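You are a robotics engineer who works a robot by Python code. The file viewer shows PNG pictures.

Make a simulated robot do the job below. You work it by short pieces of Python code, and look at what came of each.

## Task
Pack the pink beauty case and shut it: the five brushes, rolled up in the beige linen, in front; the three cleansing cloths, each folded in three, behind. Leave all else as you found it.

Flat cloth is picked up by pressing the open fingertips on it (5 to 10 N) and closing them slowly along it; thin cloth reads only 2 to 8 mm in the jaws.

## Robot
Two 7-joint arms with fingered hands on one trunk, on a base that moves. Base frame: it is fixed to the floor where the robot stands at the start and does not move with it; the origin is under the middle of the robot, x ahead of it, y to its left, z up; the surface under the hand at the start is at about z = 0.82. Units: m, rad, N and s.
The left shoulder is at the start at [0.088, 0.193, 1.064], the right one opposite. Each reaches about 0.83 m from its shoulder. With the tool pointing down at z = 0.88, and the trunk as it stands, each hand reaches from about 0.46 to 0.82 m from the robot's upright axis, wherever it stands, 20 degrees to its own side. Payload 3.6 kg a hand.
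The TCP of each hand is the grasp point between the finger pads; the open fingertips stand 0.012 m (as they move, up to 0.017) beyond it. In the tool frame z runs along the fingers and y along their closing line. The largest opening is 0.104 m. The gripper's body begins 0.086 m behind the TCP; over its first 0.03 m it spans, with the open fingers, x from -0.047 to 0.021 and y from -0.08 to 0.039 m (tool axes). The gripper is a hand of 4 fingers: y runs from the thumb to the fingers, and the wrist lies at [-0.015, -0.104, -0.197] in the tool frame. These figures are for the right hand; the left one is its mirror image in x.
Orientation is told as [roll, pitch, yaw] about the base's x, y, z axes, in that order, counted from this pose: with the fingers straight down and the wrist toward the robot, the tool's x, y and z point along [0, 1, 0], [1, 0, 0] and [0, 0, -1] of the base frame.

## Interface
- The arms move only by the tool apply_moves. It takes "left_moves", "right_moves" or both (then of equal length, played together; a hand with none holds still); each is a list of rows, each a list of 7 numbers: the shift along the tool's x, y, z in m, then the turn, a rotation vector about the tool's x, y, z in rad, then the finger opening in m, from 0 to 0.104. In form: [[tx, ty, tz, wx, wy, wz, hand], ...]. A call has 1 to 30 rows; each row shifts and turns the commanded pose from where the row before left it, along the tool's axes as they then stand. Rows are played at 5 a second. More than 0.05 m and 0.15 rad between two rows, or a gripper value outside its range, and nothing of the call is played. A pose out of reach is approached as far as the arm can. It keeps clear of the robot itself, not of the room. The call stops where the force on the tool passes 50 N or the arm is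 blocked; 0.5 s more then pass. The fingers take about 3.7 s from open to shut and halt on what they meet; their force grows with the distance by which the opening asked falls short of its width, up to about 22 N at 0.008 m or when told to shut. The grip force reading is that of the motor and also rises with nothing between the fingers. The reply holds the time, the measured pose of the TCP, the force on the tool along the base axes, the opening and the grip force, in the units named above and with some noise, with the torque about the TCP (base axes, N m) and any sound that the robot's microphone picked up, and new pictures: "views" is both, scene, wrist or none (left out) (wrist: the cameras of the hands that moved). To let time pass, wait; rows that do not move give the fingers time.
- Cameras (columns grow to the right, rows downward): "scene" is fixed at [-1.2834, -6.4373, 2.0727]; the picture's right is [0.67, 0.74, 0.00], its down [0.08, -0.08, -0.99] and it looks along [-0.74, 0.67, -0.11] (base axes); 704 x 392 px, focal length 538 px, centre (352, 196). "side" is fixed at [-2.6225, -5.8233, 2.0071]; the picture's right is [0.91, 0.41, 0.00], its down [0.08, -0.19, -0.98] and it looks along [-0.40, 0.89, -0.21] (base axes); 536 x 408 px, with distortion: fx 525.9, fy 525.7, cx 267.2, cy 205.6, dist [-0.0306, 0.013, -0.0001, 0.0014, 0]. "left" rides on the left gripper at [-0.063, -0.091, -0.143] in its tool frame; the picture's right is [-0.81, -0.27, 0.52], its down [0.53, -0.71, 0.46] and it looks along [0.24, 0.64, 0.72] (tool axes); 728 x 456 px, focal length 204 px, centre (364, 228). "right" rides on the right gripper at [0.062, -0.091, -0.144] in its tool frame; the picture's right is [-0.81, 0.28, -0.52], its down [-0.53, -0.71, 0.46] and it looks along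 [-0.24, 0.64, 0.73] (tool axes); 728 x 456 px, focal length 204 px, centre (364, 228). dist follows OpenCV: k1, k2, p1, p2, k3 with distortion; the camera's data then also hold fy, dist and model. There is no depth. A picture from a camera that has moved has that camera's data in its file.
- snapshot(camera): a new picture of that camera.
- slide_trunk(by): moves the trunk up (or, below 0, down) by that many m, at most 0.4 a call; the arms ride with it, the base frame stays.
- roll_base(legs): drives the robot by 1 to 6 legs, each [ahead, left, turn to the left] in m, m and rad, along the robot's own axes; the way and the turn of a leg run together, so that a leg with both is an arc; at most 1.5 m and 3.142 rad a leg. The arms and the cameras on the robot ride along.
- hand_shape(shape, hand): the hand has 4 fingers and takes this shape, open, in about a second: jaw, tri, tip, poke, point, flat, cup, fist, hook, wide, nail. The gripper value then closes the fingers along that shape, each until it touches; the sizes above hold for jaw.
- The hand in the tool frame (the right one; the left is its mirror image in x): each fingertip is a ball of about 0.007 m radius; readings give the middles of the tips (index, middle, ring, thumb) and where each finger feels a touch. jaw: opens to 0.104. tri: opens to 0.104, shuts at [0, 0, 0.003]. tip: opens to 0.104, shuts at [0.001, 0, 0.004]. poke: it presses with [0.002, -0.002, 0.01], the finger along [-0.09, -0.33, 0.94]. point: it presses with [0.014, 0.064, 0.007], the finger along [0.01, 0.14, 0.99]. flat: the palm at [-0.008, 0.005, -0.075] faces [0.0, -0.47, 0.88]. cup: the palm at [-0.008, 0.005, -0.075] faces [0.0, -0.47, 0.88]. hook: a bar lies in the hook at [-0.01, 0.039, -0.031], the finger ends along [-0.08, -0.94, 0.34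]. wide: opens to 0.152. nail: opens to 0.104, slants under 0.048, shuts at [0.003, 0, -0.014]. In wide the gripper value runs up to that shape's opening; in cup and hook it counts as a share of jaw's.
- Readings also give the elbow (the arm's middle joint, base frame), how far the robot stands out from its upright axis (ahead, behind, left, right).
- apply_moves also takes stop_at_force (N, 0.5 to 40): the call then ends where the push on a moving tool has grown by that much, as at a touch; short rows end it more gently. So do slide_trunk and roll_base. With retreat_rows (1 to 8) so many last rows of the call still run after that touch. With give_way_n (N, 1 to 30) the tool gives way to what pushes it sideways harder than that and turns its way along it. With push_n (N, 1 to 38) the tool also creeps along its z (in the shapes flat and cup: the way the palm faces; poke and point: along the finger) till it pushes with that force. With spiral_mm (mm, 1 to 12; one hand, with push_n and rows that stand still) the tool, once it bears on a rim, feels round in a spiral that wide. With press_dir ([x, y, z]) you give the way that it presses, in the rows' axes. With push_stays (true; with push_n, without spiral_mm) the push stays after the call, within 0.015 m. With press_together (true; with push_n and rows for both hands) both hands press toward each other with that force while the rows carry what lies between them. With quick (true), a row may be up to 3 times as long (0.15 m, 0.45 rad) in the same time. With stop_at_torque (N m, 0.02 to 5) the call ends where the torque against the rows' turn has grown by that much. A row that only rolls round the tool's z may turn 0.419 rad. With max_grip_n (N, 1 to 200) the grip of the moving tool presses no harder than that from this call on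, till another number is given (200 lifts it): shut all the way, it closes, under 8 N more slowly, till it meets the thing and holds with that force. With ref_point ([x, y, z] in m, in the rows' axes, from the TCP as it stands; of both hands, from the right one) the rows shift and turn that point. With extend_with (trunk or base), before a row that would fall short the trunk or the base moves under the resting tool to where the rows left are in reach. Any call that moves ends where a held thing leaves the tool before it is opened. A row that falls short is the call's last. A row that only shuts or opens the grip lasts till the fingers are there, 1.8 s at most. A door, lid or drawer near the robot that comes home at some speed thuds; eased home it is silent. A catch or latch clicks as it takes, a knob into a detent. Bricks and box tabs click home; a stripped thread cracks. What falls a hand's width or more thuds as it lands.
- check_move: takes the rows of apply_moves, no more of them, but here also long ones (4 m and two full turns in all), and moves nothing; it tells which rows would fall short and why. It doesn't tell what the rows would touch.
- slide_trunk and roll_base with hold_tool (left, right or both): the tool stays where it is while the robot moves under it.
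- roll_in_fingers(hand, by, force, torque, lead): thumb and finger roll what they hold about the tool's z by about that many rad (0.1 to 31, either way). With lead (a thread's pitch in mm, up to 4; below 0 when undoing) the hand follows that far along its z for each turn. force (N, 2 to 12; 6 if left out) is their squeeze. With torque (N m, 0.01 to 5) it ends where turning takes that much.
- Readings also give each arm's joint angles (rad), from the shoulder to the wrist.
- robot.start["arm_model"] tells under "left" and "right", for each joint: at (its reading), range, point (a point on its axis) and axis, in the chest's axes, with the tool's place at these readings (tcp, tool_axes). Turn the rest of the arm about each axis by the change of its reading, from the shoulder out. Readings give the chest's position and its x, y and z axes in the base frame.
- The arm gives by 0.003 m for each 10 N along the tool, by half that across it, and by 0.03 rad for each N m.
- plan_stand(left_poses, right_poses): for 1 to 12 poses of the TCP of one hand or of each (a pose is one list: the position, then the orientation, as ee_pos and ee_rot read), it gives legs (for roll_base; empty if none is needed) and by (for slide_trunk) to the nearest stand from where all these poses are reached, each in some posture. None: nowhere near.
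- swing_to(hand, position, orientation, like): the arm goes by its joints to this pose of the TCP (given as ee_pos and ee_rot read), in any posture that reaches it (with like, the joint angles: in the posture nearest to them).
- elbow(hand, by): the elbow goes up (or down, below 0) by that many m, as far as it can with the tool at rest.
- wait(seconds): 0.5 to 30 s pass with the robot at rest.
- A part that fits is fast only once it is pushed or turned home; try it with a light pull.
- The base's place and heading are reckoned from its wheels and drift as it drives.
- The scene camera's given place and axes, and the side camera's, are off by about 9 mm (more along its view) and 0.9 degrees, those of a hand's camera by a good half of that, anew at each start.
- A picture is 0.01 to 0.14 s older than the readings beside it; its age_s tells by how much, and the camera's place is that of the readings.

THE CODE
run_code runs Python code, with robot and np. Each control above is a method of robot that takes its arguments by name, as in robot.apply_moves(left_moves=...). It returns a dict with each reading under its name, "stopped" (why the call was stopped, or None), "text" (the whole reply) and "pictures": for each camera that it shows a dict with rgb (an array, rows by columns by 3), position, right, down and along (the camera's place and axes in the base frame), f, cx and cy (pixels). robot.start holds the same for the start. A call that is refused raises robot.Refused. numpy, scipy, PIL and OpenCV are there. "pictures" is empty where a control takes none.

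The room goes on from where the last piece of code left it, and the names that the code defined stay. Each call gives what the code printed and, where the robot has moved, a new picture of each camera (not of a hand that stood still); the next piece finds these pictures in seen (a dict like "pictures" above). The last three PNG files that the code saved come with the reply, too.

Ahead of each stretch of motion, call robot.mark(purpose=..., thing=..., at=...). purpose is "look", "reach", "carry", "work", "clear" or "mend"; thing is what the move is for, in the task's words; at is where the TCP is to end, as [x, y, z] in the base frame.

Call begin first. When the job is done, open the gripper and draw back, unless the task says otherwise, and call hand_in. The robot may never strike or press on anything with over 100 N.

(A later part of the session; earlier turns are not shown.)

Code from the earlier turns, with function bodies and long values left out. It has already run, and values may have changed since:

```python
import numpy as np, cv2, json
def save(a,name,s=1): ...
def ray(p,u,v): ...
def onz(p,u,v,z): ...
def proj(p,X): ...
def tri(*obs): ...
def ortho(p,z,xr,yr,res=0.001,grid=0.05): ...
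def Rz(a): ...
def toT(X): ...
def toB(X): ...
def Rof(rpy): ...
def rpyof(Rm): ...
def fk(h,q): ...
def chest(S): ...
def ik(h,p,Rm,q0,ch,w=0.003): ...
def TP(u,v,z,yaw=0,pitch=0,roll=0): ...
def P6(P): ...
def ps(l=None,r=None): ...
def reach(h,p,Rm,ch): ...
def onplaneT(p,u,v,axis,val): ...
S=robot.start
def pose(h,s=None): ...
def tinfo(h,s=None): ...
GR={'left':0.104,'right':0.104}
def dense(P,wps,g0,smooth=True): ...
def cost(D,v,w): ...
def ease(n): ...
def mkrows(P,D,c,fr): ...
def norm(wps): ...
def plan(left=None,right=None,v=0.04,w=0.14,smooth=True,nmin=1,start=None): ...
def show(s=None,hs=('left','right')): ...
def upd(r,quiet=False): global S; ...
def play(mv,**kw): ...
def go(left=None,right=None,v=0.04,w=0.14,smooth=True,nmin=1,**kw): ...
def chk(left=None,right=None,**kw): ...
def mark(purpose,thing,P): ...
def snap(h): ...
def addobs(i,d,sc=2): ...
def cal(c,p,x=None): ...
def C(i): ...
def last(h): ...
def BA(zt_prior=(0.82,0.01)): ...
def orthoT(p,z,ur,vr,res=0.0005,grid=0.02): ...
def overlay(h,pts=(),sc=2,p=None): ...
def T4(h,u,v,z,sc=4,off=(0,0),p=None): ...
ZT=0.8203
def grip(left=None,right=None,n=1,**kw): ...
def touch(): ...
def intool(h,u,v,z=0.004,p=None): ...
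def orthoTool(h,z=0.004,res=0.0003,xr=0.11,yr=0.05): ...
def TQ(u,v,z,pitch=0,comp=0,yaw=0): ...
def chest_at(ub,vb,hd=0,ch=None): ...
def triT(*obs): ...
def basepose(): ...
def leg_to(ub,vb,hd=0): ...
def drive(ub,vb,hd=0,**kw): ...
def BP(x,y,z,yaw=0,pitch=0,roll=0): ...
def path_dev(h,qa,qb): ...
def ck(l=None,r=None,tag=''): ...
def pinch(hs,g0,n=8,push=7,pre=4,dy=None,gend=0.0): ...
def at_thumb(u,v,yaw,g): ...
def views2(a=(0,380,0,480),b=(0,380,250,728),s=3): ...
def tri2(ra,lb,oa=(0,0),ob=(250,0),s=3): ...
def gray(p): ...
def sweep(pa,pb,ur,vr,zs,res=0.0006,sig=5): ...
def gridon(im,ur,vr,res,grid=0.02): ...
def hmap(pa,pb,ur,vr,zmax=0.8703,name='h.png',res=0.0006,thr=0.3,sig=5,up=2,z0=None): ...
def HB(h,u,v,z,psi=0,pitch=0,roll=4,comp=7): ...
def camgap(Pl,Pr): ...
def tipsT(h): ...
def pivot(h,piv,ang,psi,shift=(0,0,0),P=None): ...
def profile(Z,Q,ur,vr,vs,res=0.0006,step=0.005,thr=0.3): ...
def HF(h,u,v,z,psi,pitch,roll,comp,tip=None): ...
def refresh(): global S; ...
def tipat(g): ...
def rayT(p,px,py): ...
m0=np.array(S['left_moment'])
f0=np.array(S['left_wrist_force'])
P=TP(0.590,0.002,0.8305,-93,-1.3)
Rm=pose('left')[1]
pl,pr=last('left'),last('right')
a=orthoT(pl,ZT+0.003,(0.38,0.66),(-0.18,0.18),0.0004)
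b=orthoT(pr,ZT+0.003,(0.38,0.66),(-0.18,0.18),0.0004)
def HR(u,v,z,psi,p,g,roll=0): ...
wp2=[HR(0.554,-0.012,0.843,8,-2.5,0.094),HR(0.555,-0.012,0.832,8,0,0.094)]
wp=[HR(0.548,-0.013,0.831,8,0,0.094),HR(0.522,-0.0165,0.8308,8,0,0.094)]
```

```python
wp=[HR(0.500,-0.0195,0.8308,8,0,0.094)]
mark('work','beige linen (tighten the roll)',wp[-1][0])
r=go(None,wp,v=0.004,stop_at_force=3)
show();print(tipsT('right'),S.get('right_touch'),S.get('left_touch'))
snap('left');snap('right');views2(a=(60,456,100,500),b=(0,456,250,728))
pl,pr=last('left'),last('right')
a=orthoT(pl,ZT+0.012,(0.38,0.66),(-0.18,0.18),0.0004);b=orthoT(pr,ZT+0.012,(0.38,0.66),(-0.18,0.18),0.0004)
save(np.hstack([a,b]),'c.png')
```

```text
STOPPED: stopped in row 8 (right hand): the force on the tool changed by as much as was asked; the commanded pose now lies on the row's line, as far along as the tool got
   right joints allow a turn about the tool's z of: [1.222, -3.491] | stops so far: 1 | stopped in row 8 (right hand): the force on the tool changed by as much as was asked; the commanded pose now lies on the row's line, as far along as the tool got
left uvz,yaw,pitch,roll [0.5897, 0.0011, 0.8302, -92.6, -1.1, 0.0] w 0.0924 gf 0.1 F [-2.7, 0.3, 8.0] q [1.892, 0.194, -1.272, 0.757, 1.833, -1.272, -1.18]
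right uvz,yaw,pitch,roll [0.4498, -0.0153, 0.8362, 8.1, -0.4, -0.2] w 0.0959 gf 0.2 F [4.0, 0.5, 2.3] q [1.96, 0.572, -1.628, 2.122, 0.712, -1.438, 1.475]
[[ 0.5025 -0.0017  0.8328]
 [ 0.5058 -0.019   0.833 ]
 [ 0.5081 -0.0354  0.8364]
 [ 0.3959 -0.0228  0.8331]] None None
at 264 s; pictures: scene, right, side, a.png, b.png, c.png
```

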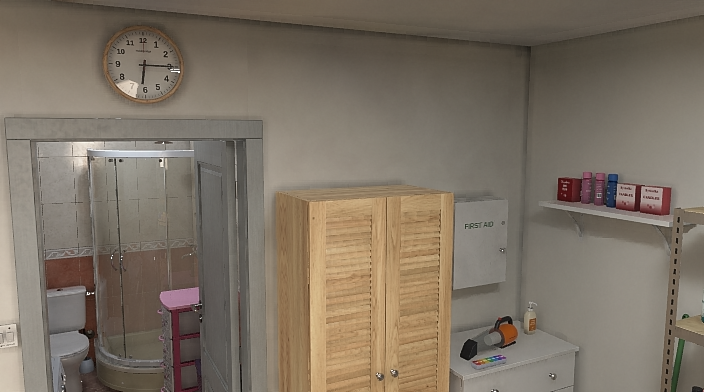

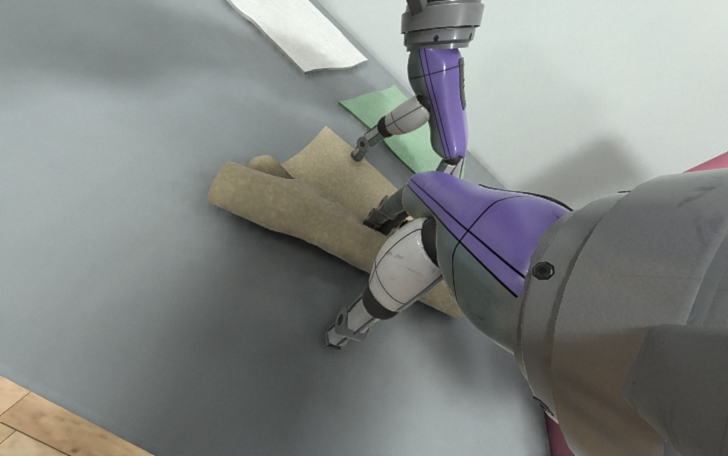

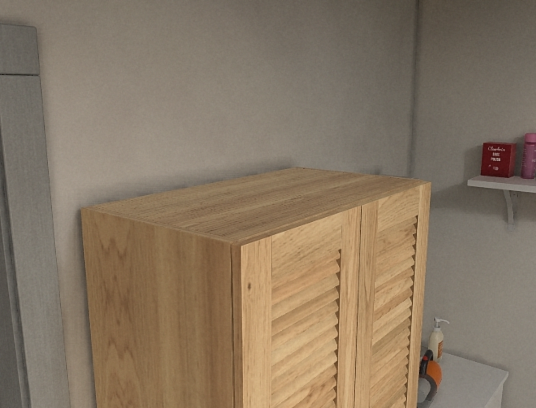

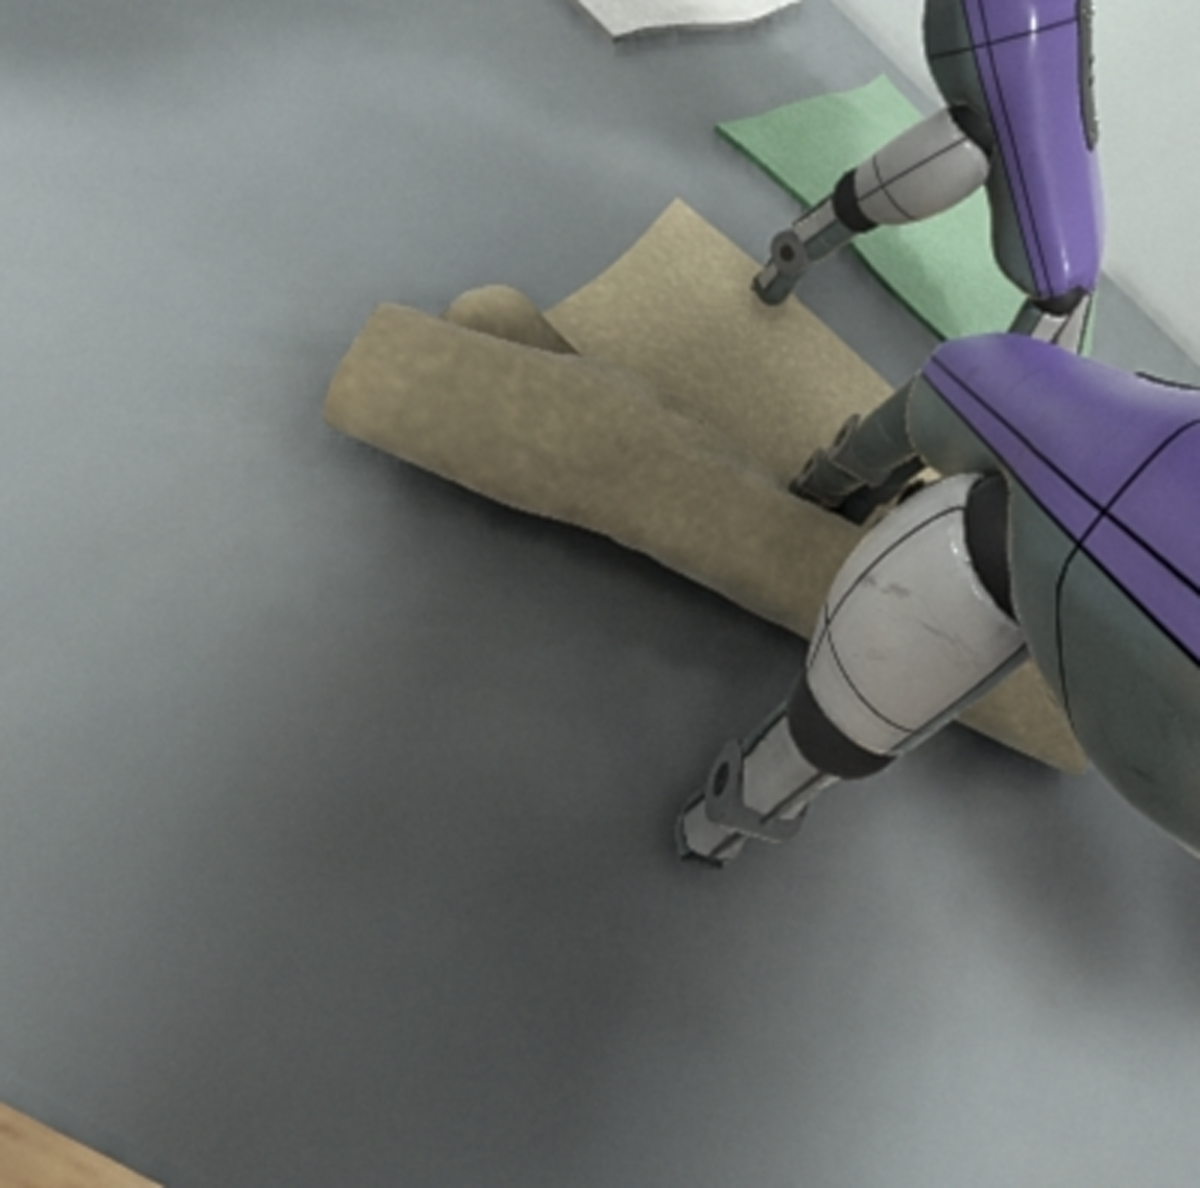

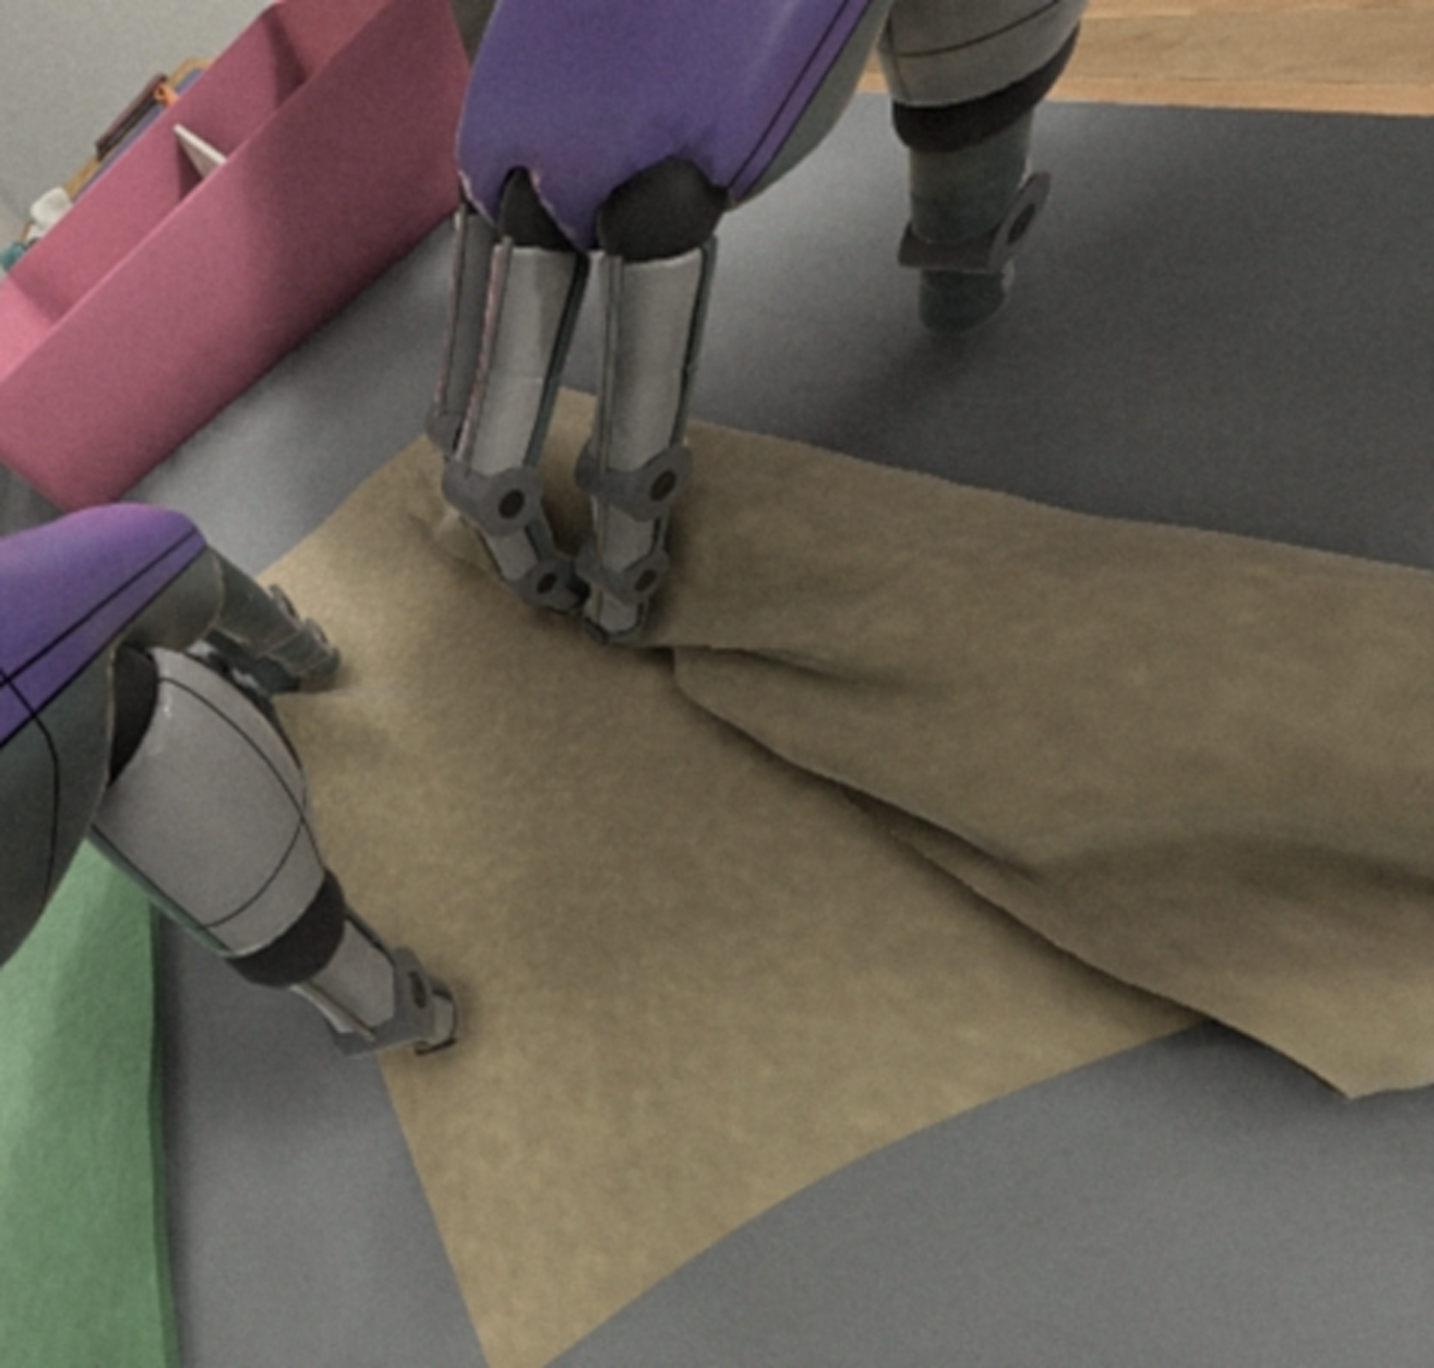

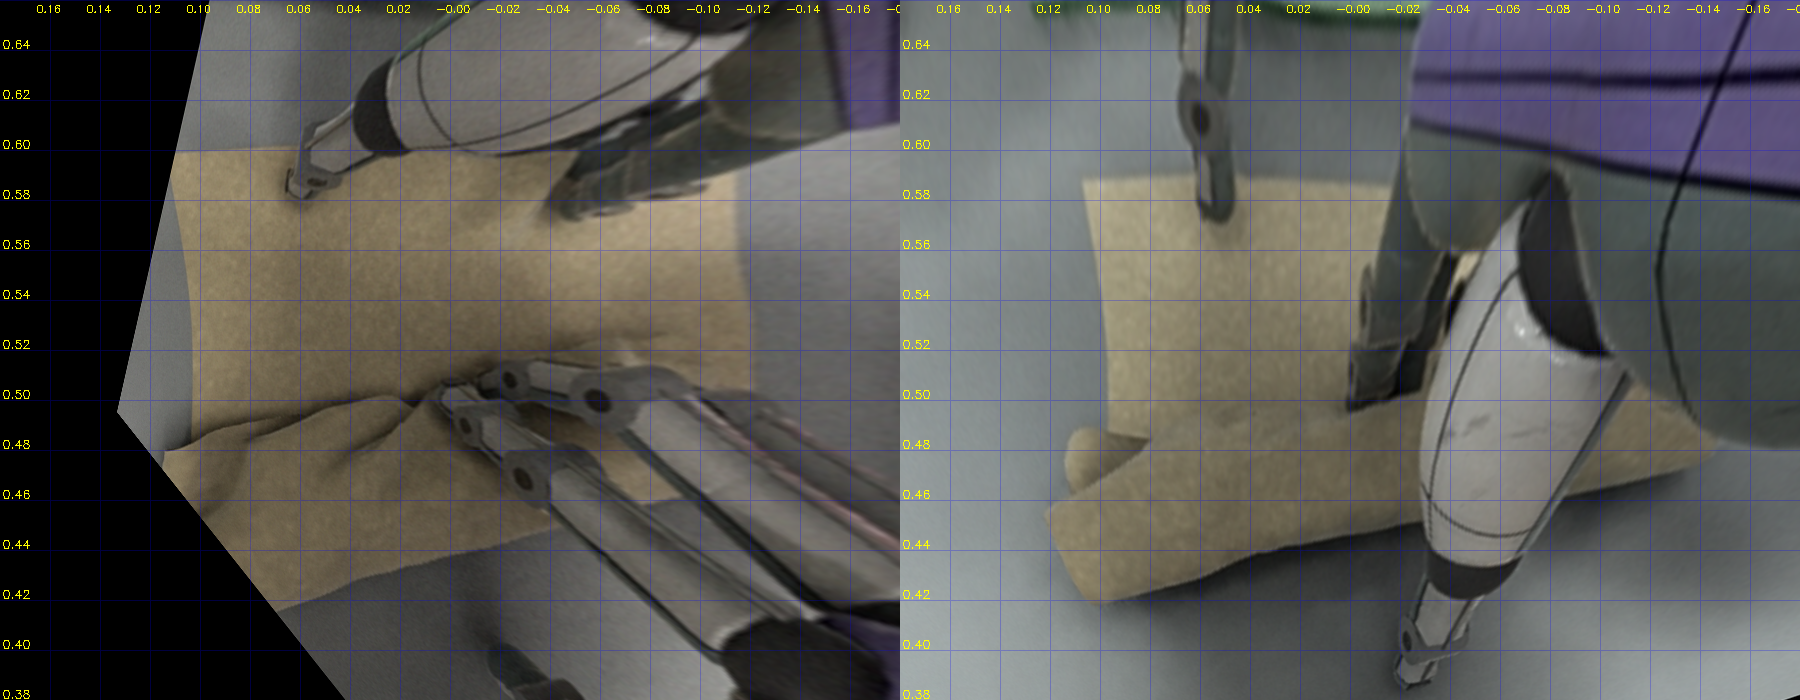

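```python
rw=[HR(0.513,-0.018,0.8335,8,0,0.098),HR(0.520,-0.017,0.86,8,-1,0.098),(TP(0.44,-0.012,0.895,9,-8),0.098),(TP(0.41,-0.012,0.885,10,-22),0.098)]
lw=[(TP(0.590,0.004,0.86,-92,-1),0.1),(TP(0.585,0.10,0.895,-88,-10),0.08),(TP(0.585,0.22,0.89,-82,-25),0.06)]
ck(lw,rw,'clear')
# reach of the palm stroke
def FL(u,v,z,psi,p=-28,pt=(-0.008,0.005,-0.075)):
    Rm=TP(0,0,0,psi,p)[1];return toB([u,v,z])-Rm@np.array(pt),Rm
ck(None,[FL(0.375,-0.03,0.88,10),FL(0.375,-0.03,0.853,10),FL(0.63,0.0,0.853,4)],'stroke')
print(toT(FL(0.375,-0.03,0.853,10)[0]))
```

```text
clear | every row is in reach
stroke | every row is in reach
[ 0.40393859 -0.01677393  0.78443157]
at 266 s; pictures: scene, side
```

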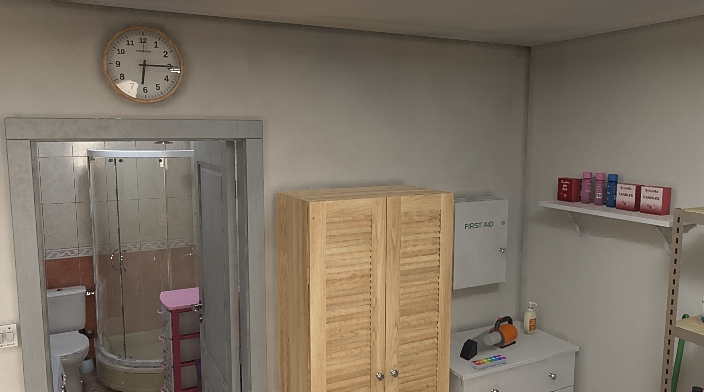

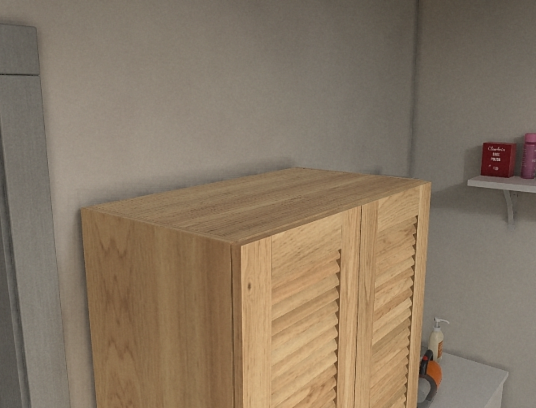

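```python
mark('clear','beige linen',rw[-1][0])
r=go(lw,rw,v=0.025,w=0.12)
r=upd(robot.hand_shape(shape='flat',hand='right'))
show();print(S['right_fingertips']);print(tipsT('right'))
snap('left');snap('right')
pl,pr=last('left'),last('right')
save(pl['rgb'][0:400,250:728],'b.png',3);save(pr['rgb'],'a.png',2)
```

```text
left joints allow a turn about the tool's z of: [0.175, -3.84] | right joints allow a turn about the tool's z of: [0.349, -1.396] | stops so far: 1
   stops so far: 1
left uvz,yaw,pitch,roll [0.5862, 0.2209, 0.8865, -82.2, -24.7, 0.1] w 0.0601 gf 0.1 F [-0.9, 0.2, -0.3] q [1.752, 0.691, -0.965, 0.81, 2.185, -1.447, -1.459]
right uvz,yaw,pitch,roll [0.4102, -0.0115, 0.8836, 9.6, -21.1, 0.3] w 0.0 gf 0.1 F [0.1, -0.3, 0.4] q [1.951, 0.593, -1.723, 2.471, 0.269, -1.677, 1.684]
[[0.0103, 0.0908, -0.0177], [-0.011, 0.1031, -0.0162], [-0.0324, 0.0926, -0.0192], [0.0474, 0.052, -0.0438]]
[[ 0.4857  0.0116  0.9328]
 [ 0.5011 -0.0074  0.9358]
 [ 0.494  -0.0303  0.9347]
 [ 0.4345  0.0404  0.9434]]
at 271 s; pictures: scene, right, left, side, b.png, a.png
```

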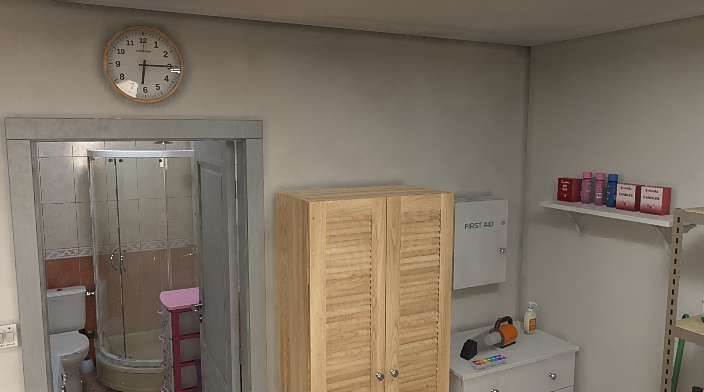

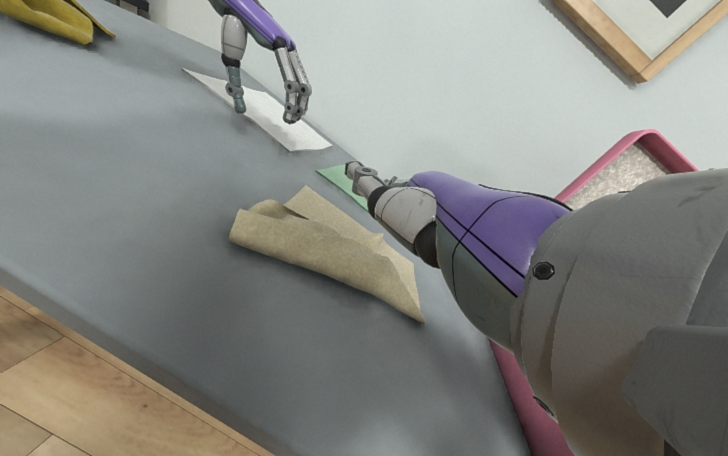

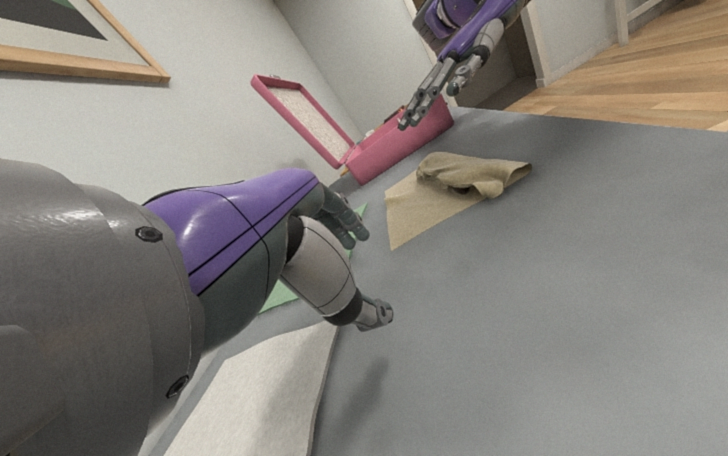

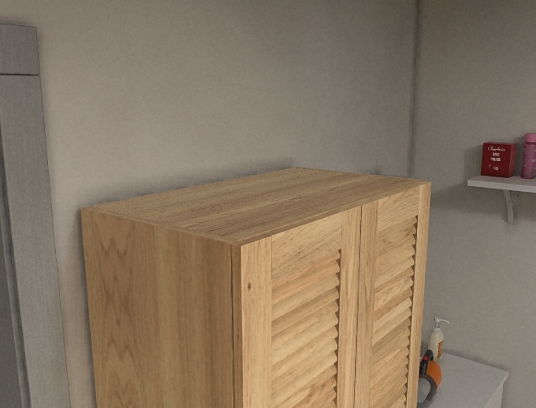

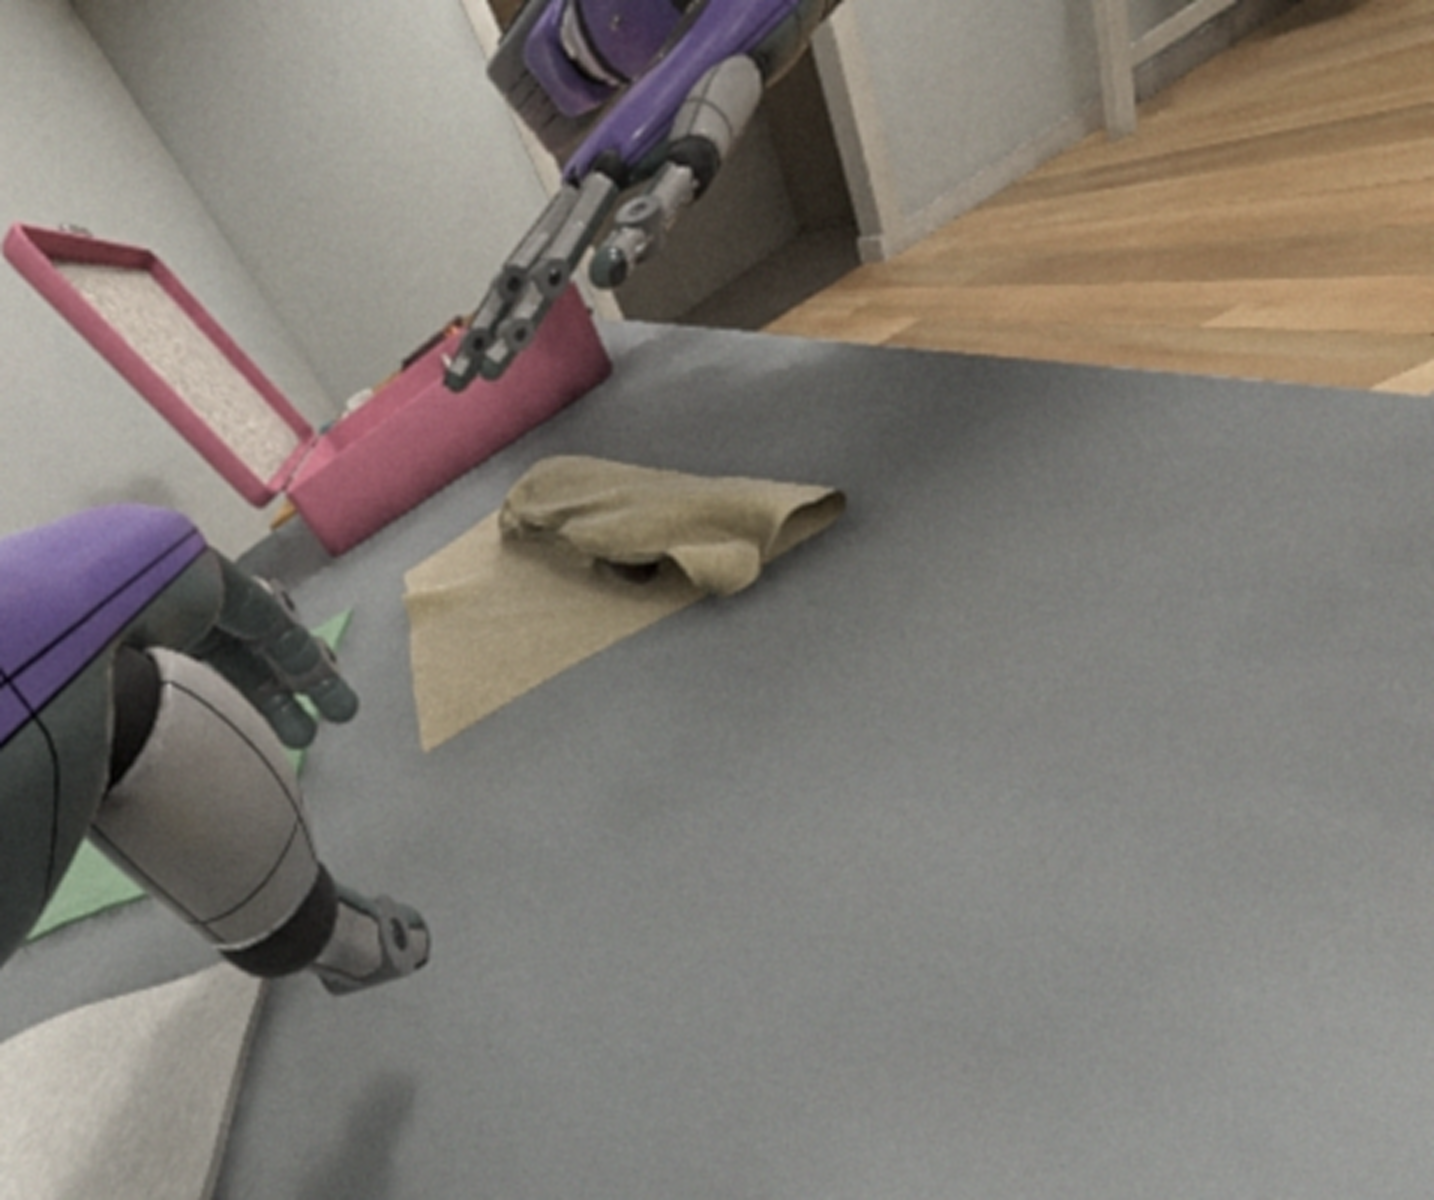

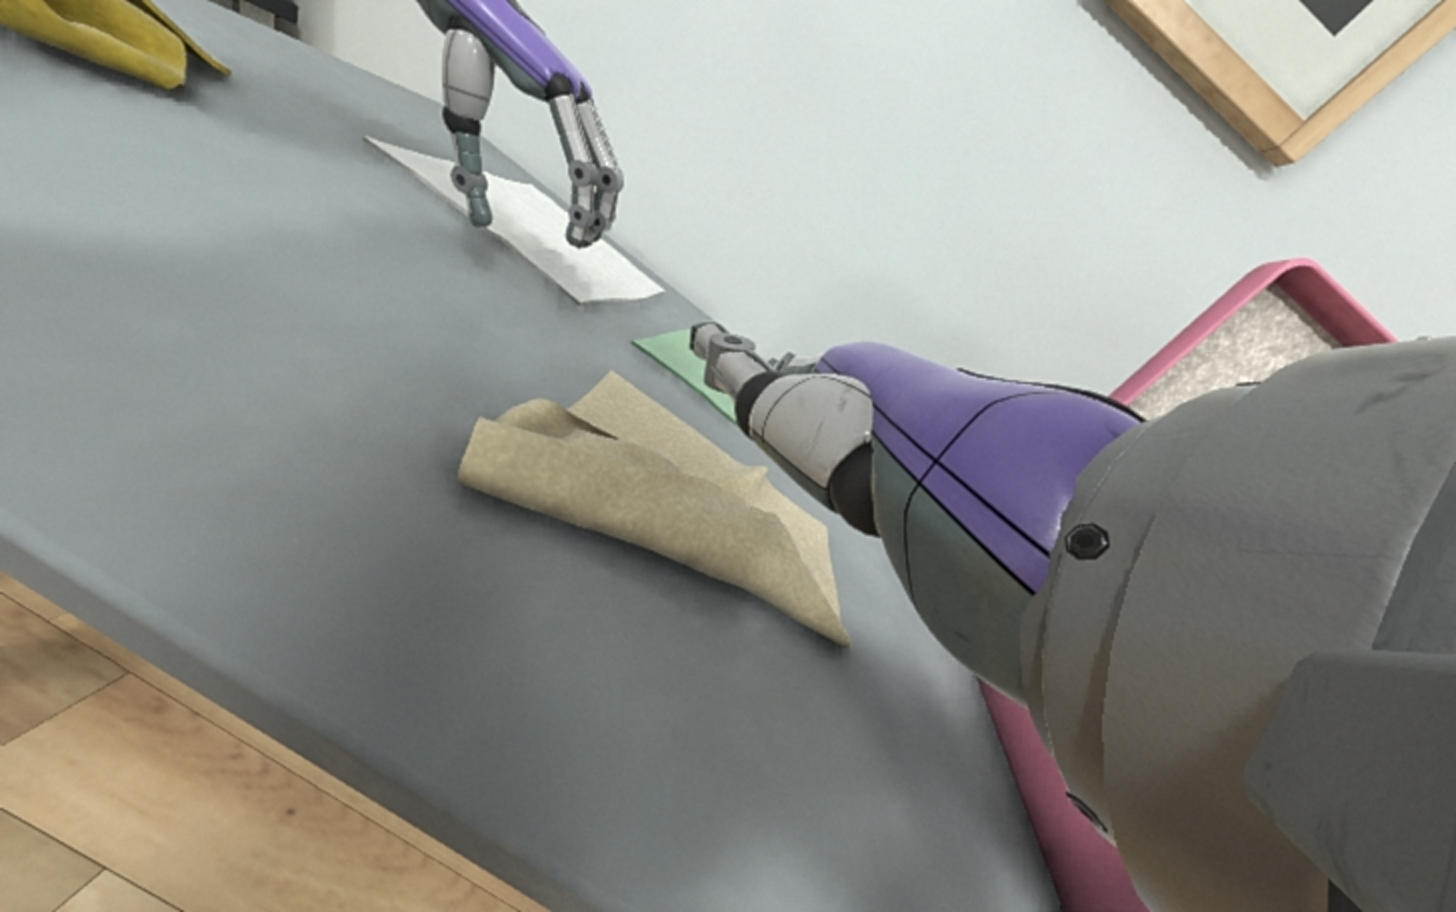

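```python
save(pl['rgb'][130:260,370:550],'b.png',8)
a=orthoT(pl,ZT+0.015,(0.38,0.64),(-0.18,0.18),0.0004);b=orthoT(pr,ZT+0.015,(0.38,0.64),(-0.18,0.18),0.0004)
save(np.hstack([a,b]),'c.png')
save(pr['rgb'][170:340,210:440],'a.png',6)
```

```text
at 271 s; pictures: b.png, c.png, a.png
```

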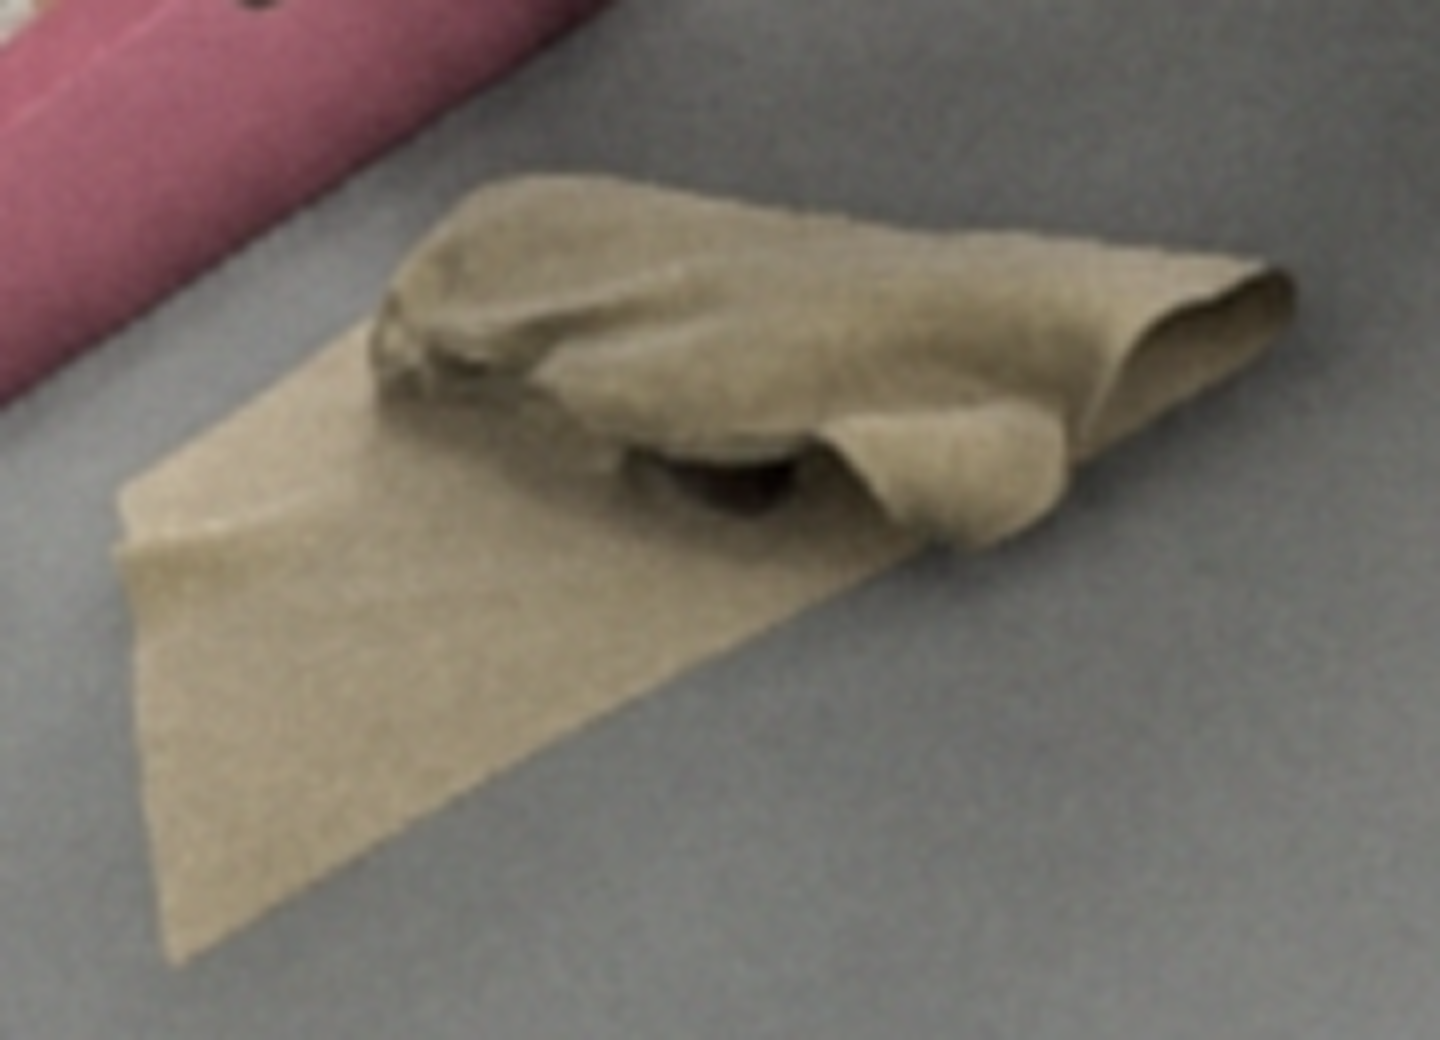

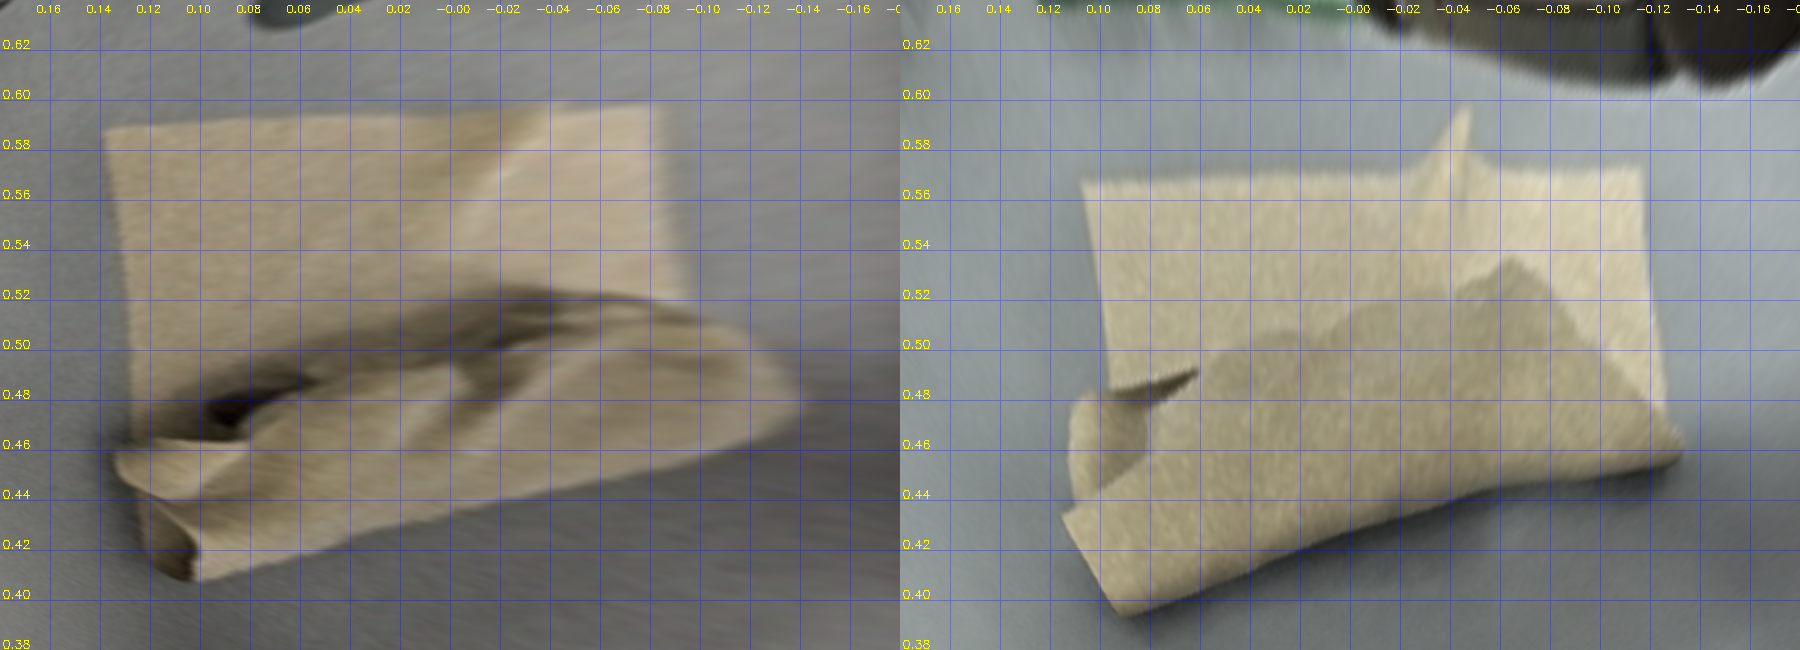

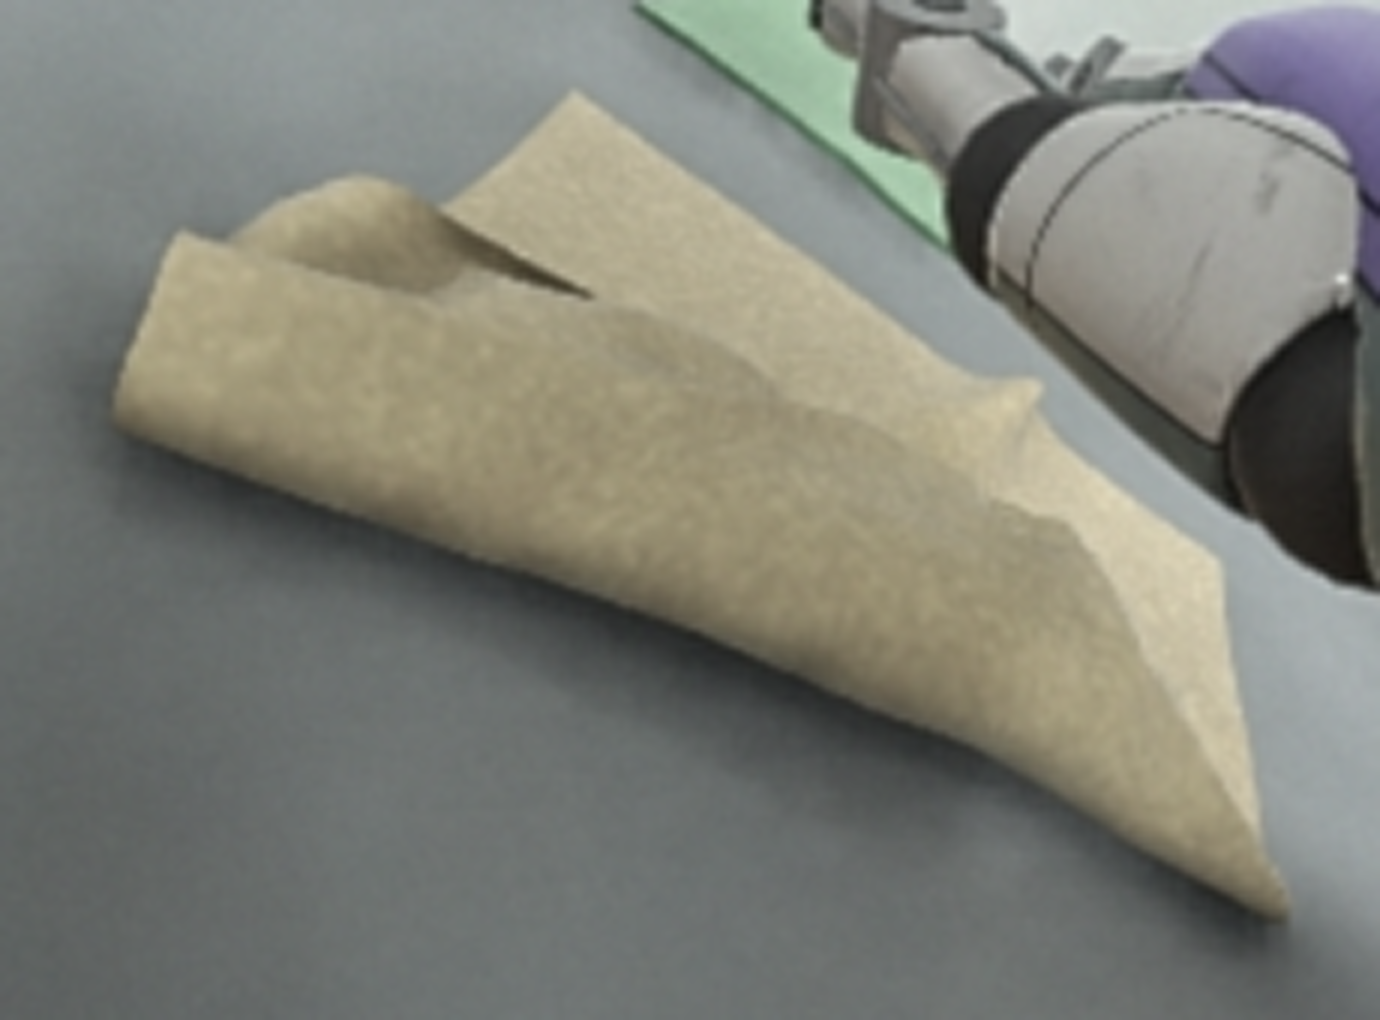

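```python
FP=(-0.011,0.0788,-0.0204)
GR['right']=0.104
w1=[FL(0.474,-0.012,0.872,12,pt=FP)];w2=[FL(0.474,-0.012,0.846,12,pt=FP)]
ck(None,w1+w2,'lay')
mark('reach','beige linen (top of the roll)',w2[-1])
r=go(None,w1,v=0.02)
r=go(None,w2,v=0.003,stop_at_force=2.5)
show();print(tipsT('right'),S.get('right_touch'))
def ptT(h,pt): P,Rm=pose(h);return toT(P+Rm@np.array(pt)).round(4)
print(ptT('right',FP))
snap('left');snap('right')
pl,pr=last('left'),last('right')
save(pl['rgb'][60:280,350:650],'b.png',5);save(pr['rgb'][60:400,100:520],'a.png',3)
```

```text
lay | every row is in reach
   right joints allow a turn about the tool's z of: [0.524, -1.745] | stops so far: 1
   right joints allow a turn about the tool's z of: [0.698, -1.745] | stops so far: 1
left uvz,yaw,pitch,roll [0.5862, 0.2209, 0.8865, -82.2, -24.7, 0.1] w 0.0601 gf 0.2 F [-0.5, 0.6, 0.2] q [1.752, 0.691, -0.965, 0.81, 2.185, -1.447, -1.459]
right uvz,yaw,pitch,roll [0.4137, -0.0138, 0.7915, 11.8, -28.1, 0.2] w 0.0 gf 0.1 F [0.2, 0.5, 2.2] q [1.759, 0.602, -1.977, 2.318, -0.225, -1.545, 1.789]
[[ 0.4825  0.0122  0.8549]
 [ 0.498  -0.0057  0.8546]
 [ 0.4934 -0.0312  0.858 ]
 [ 0.4329  0.0324  0.8596]] None
[ 0.4746 -0.0124  0.8465]
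at 275 s; pictures: scene, right, side, b.png, a.png
```

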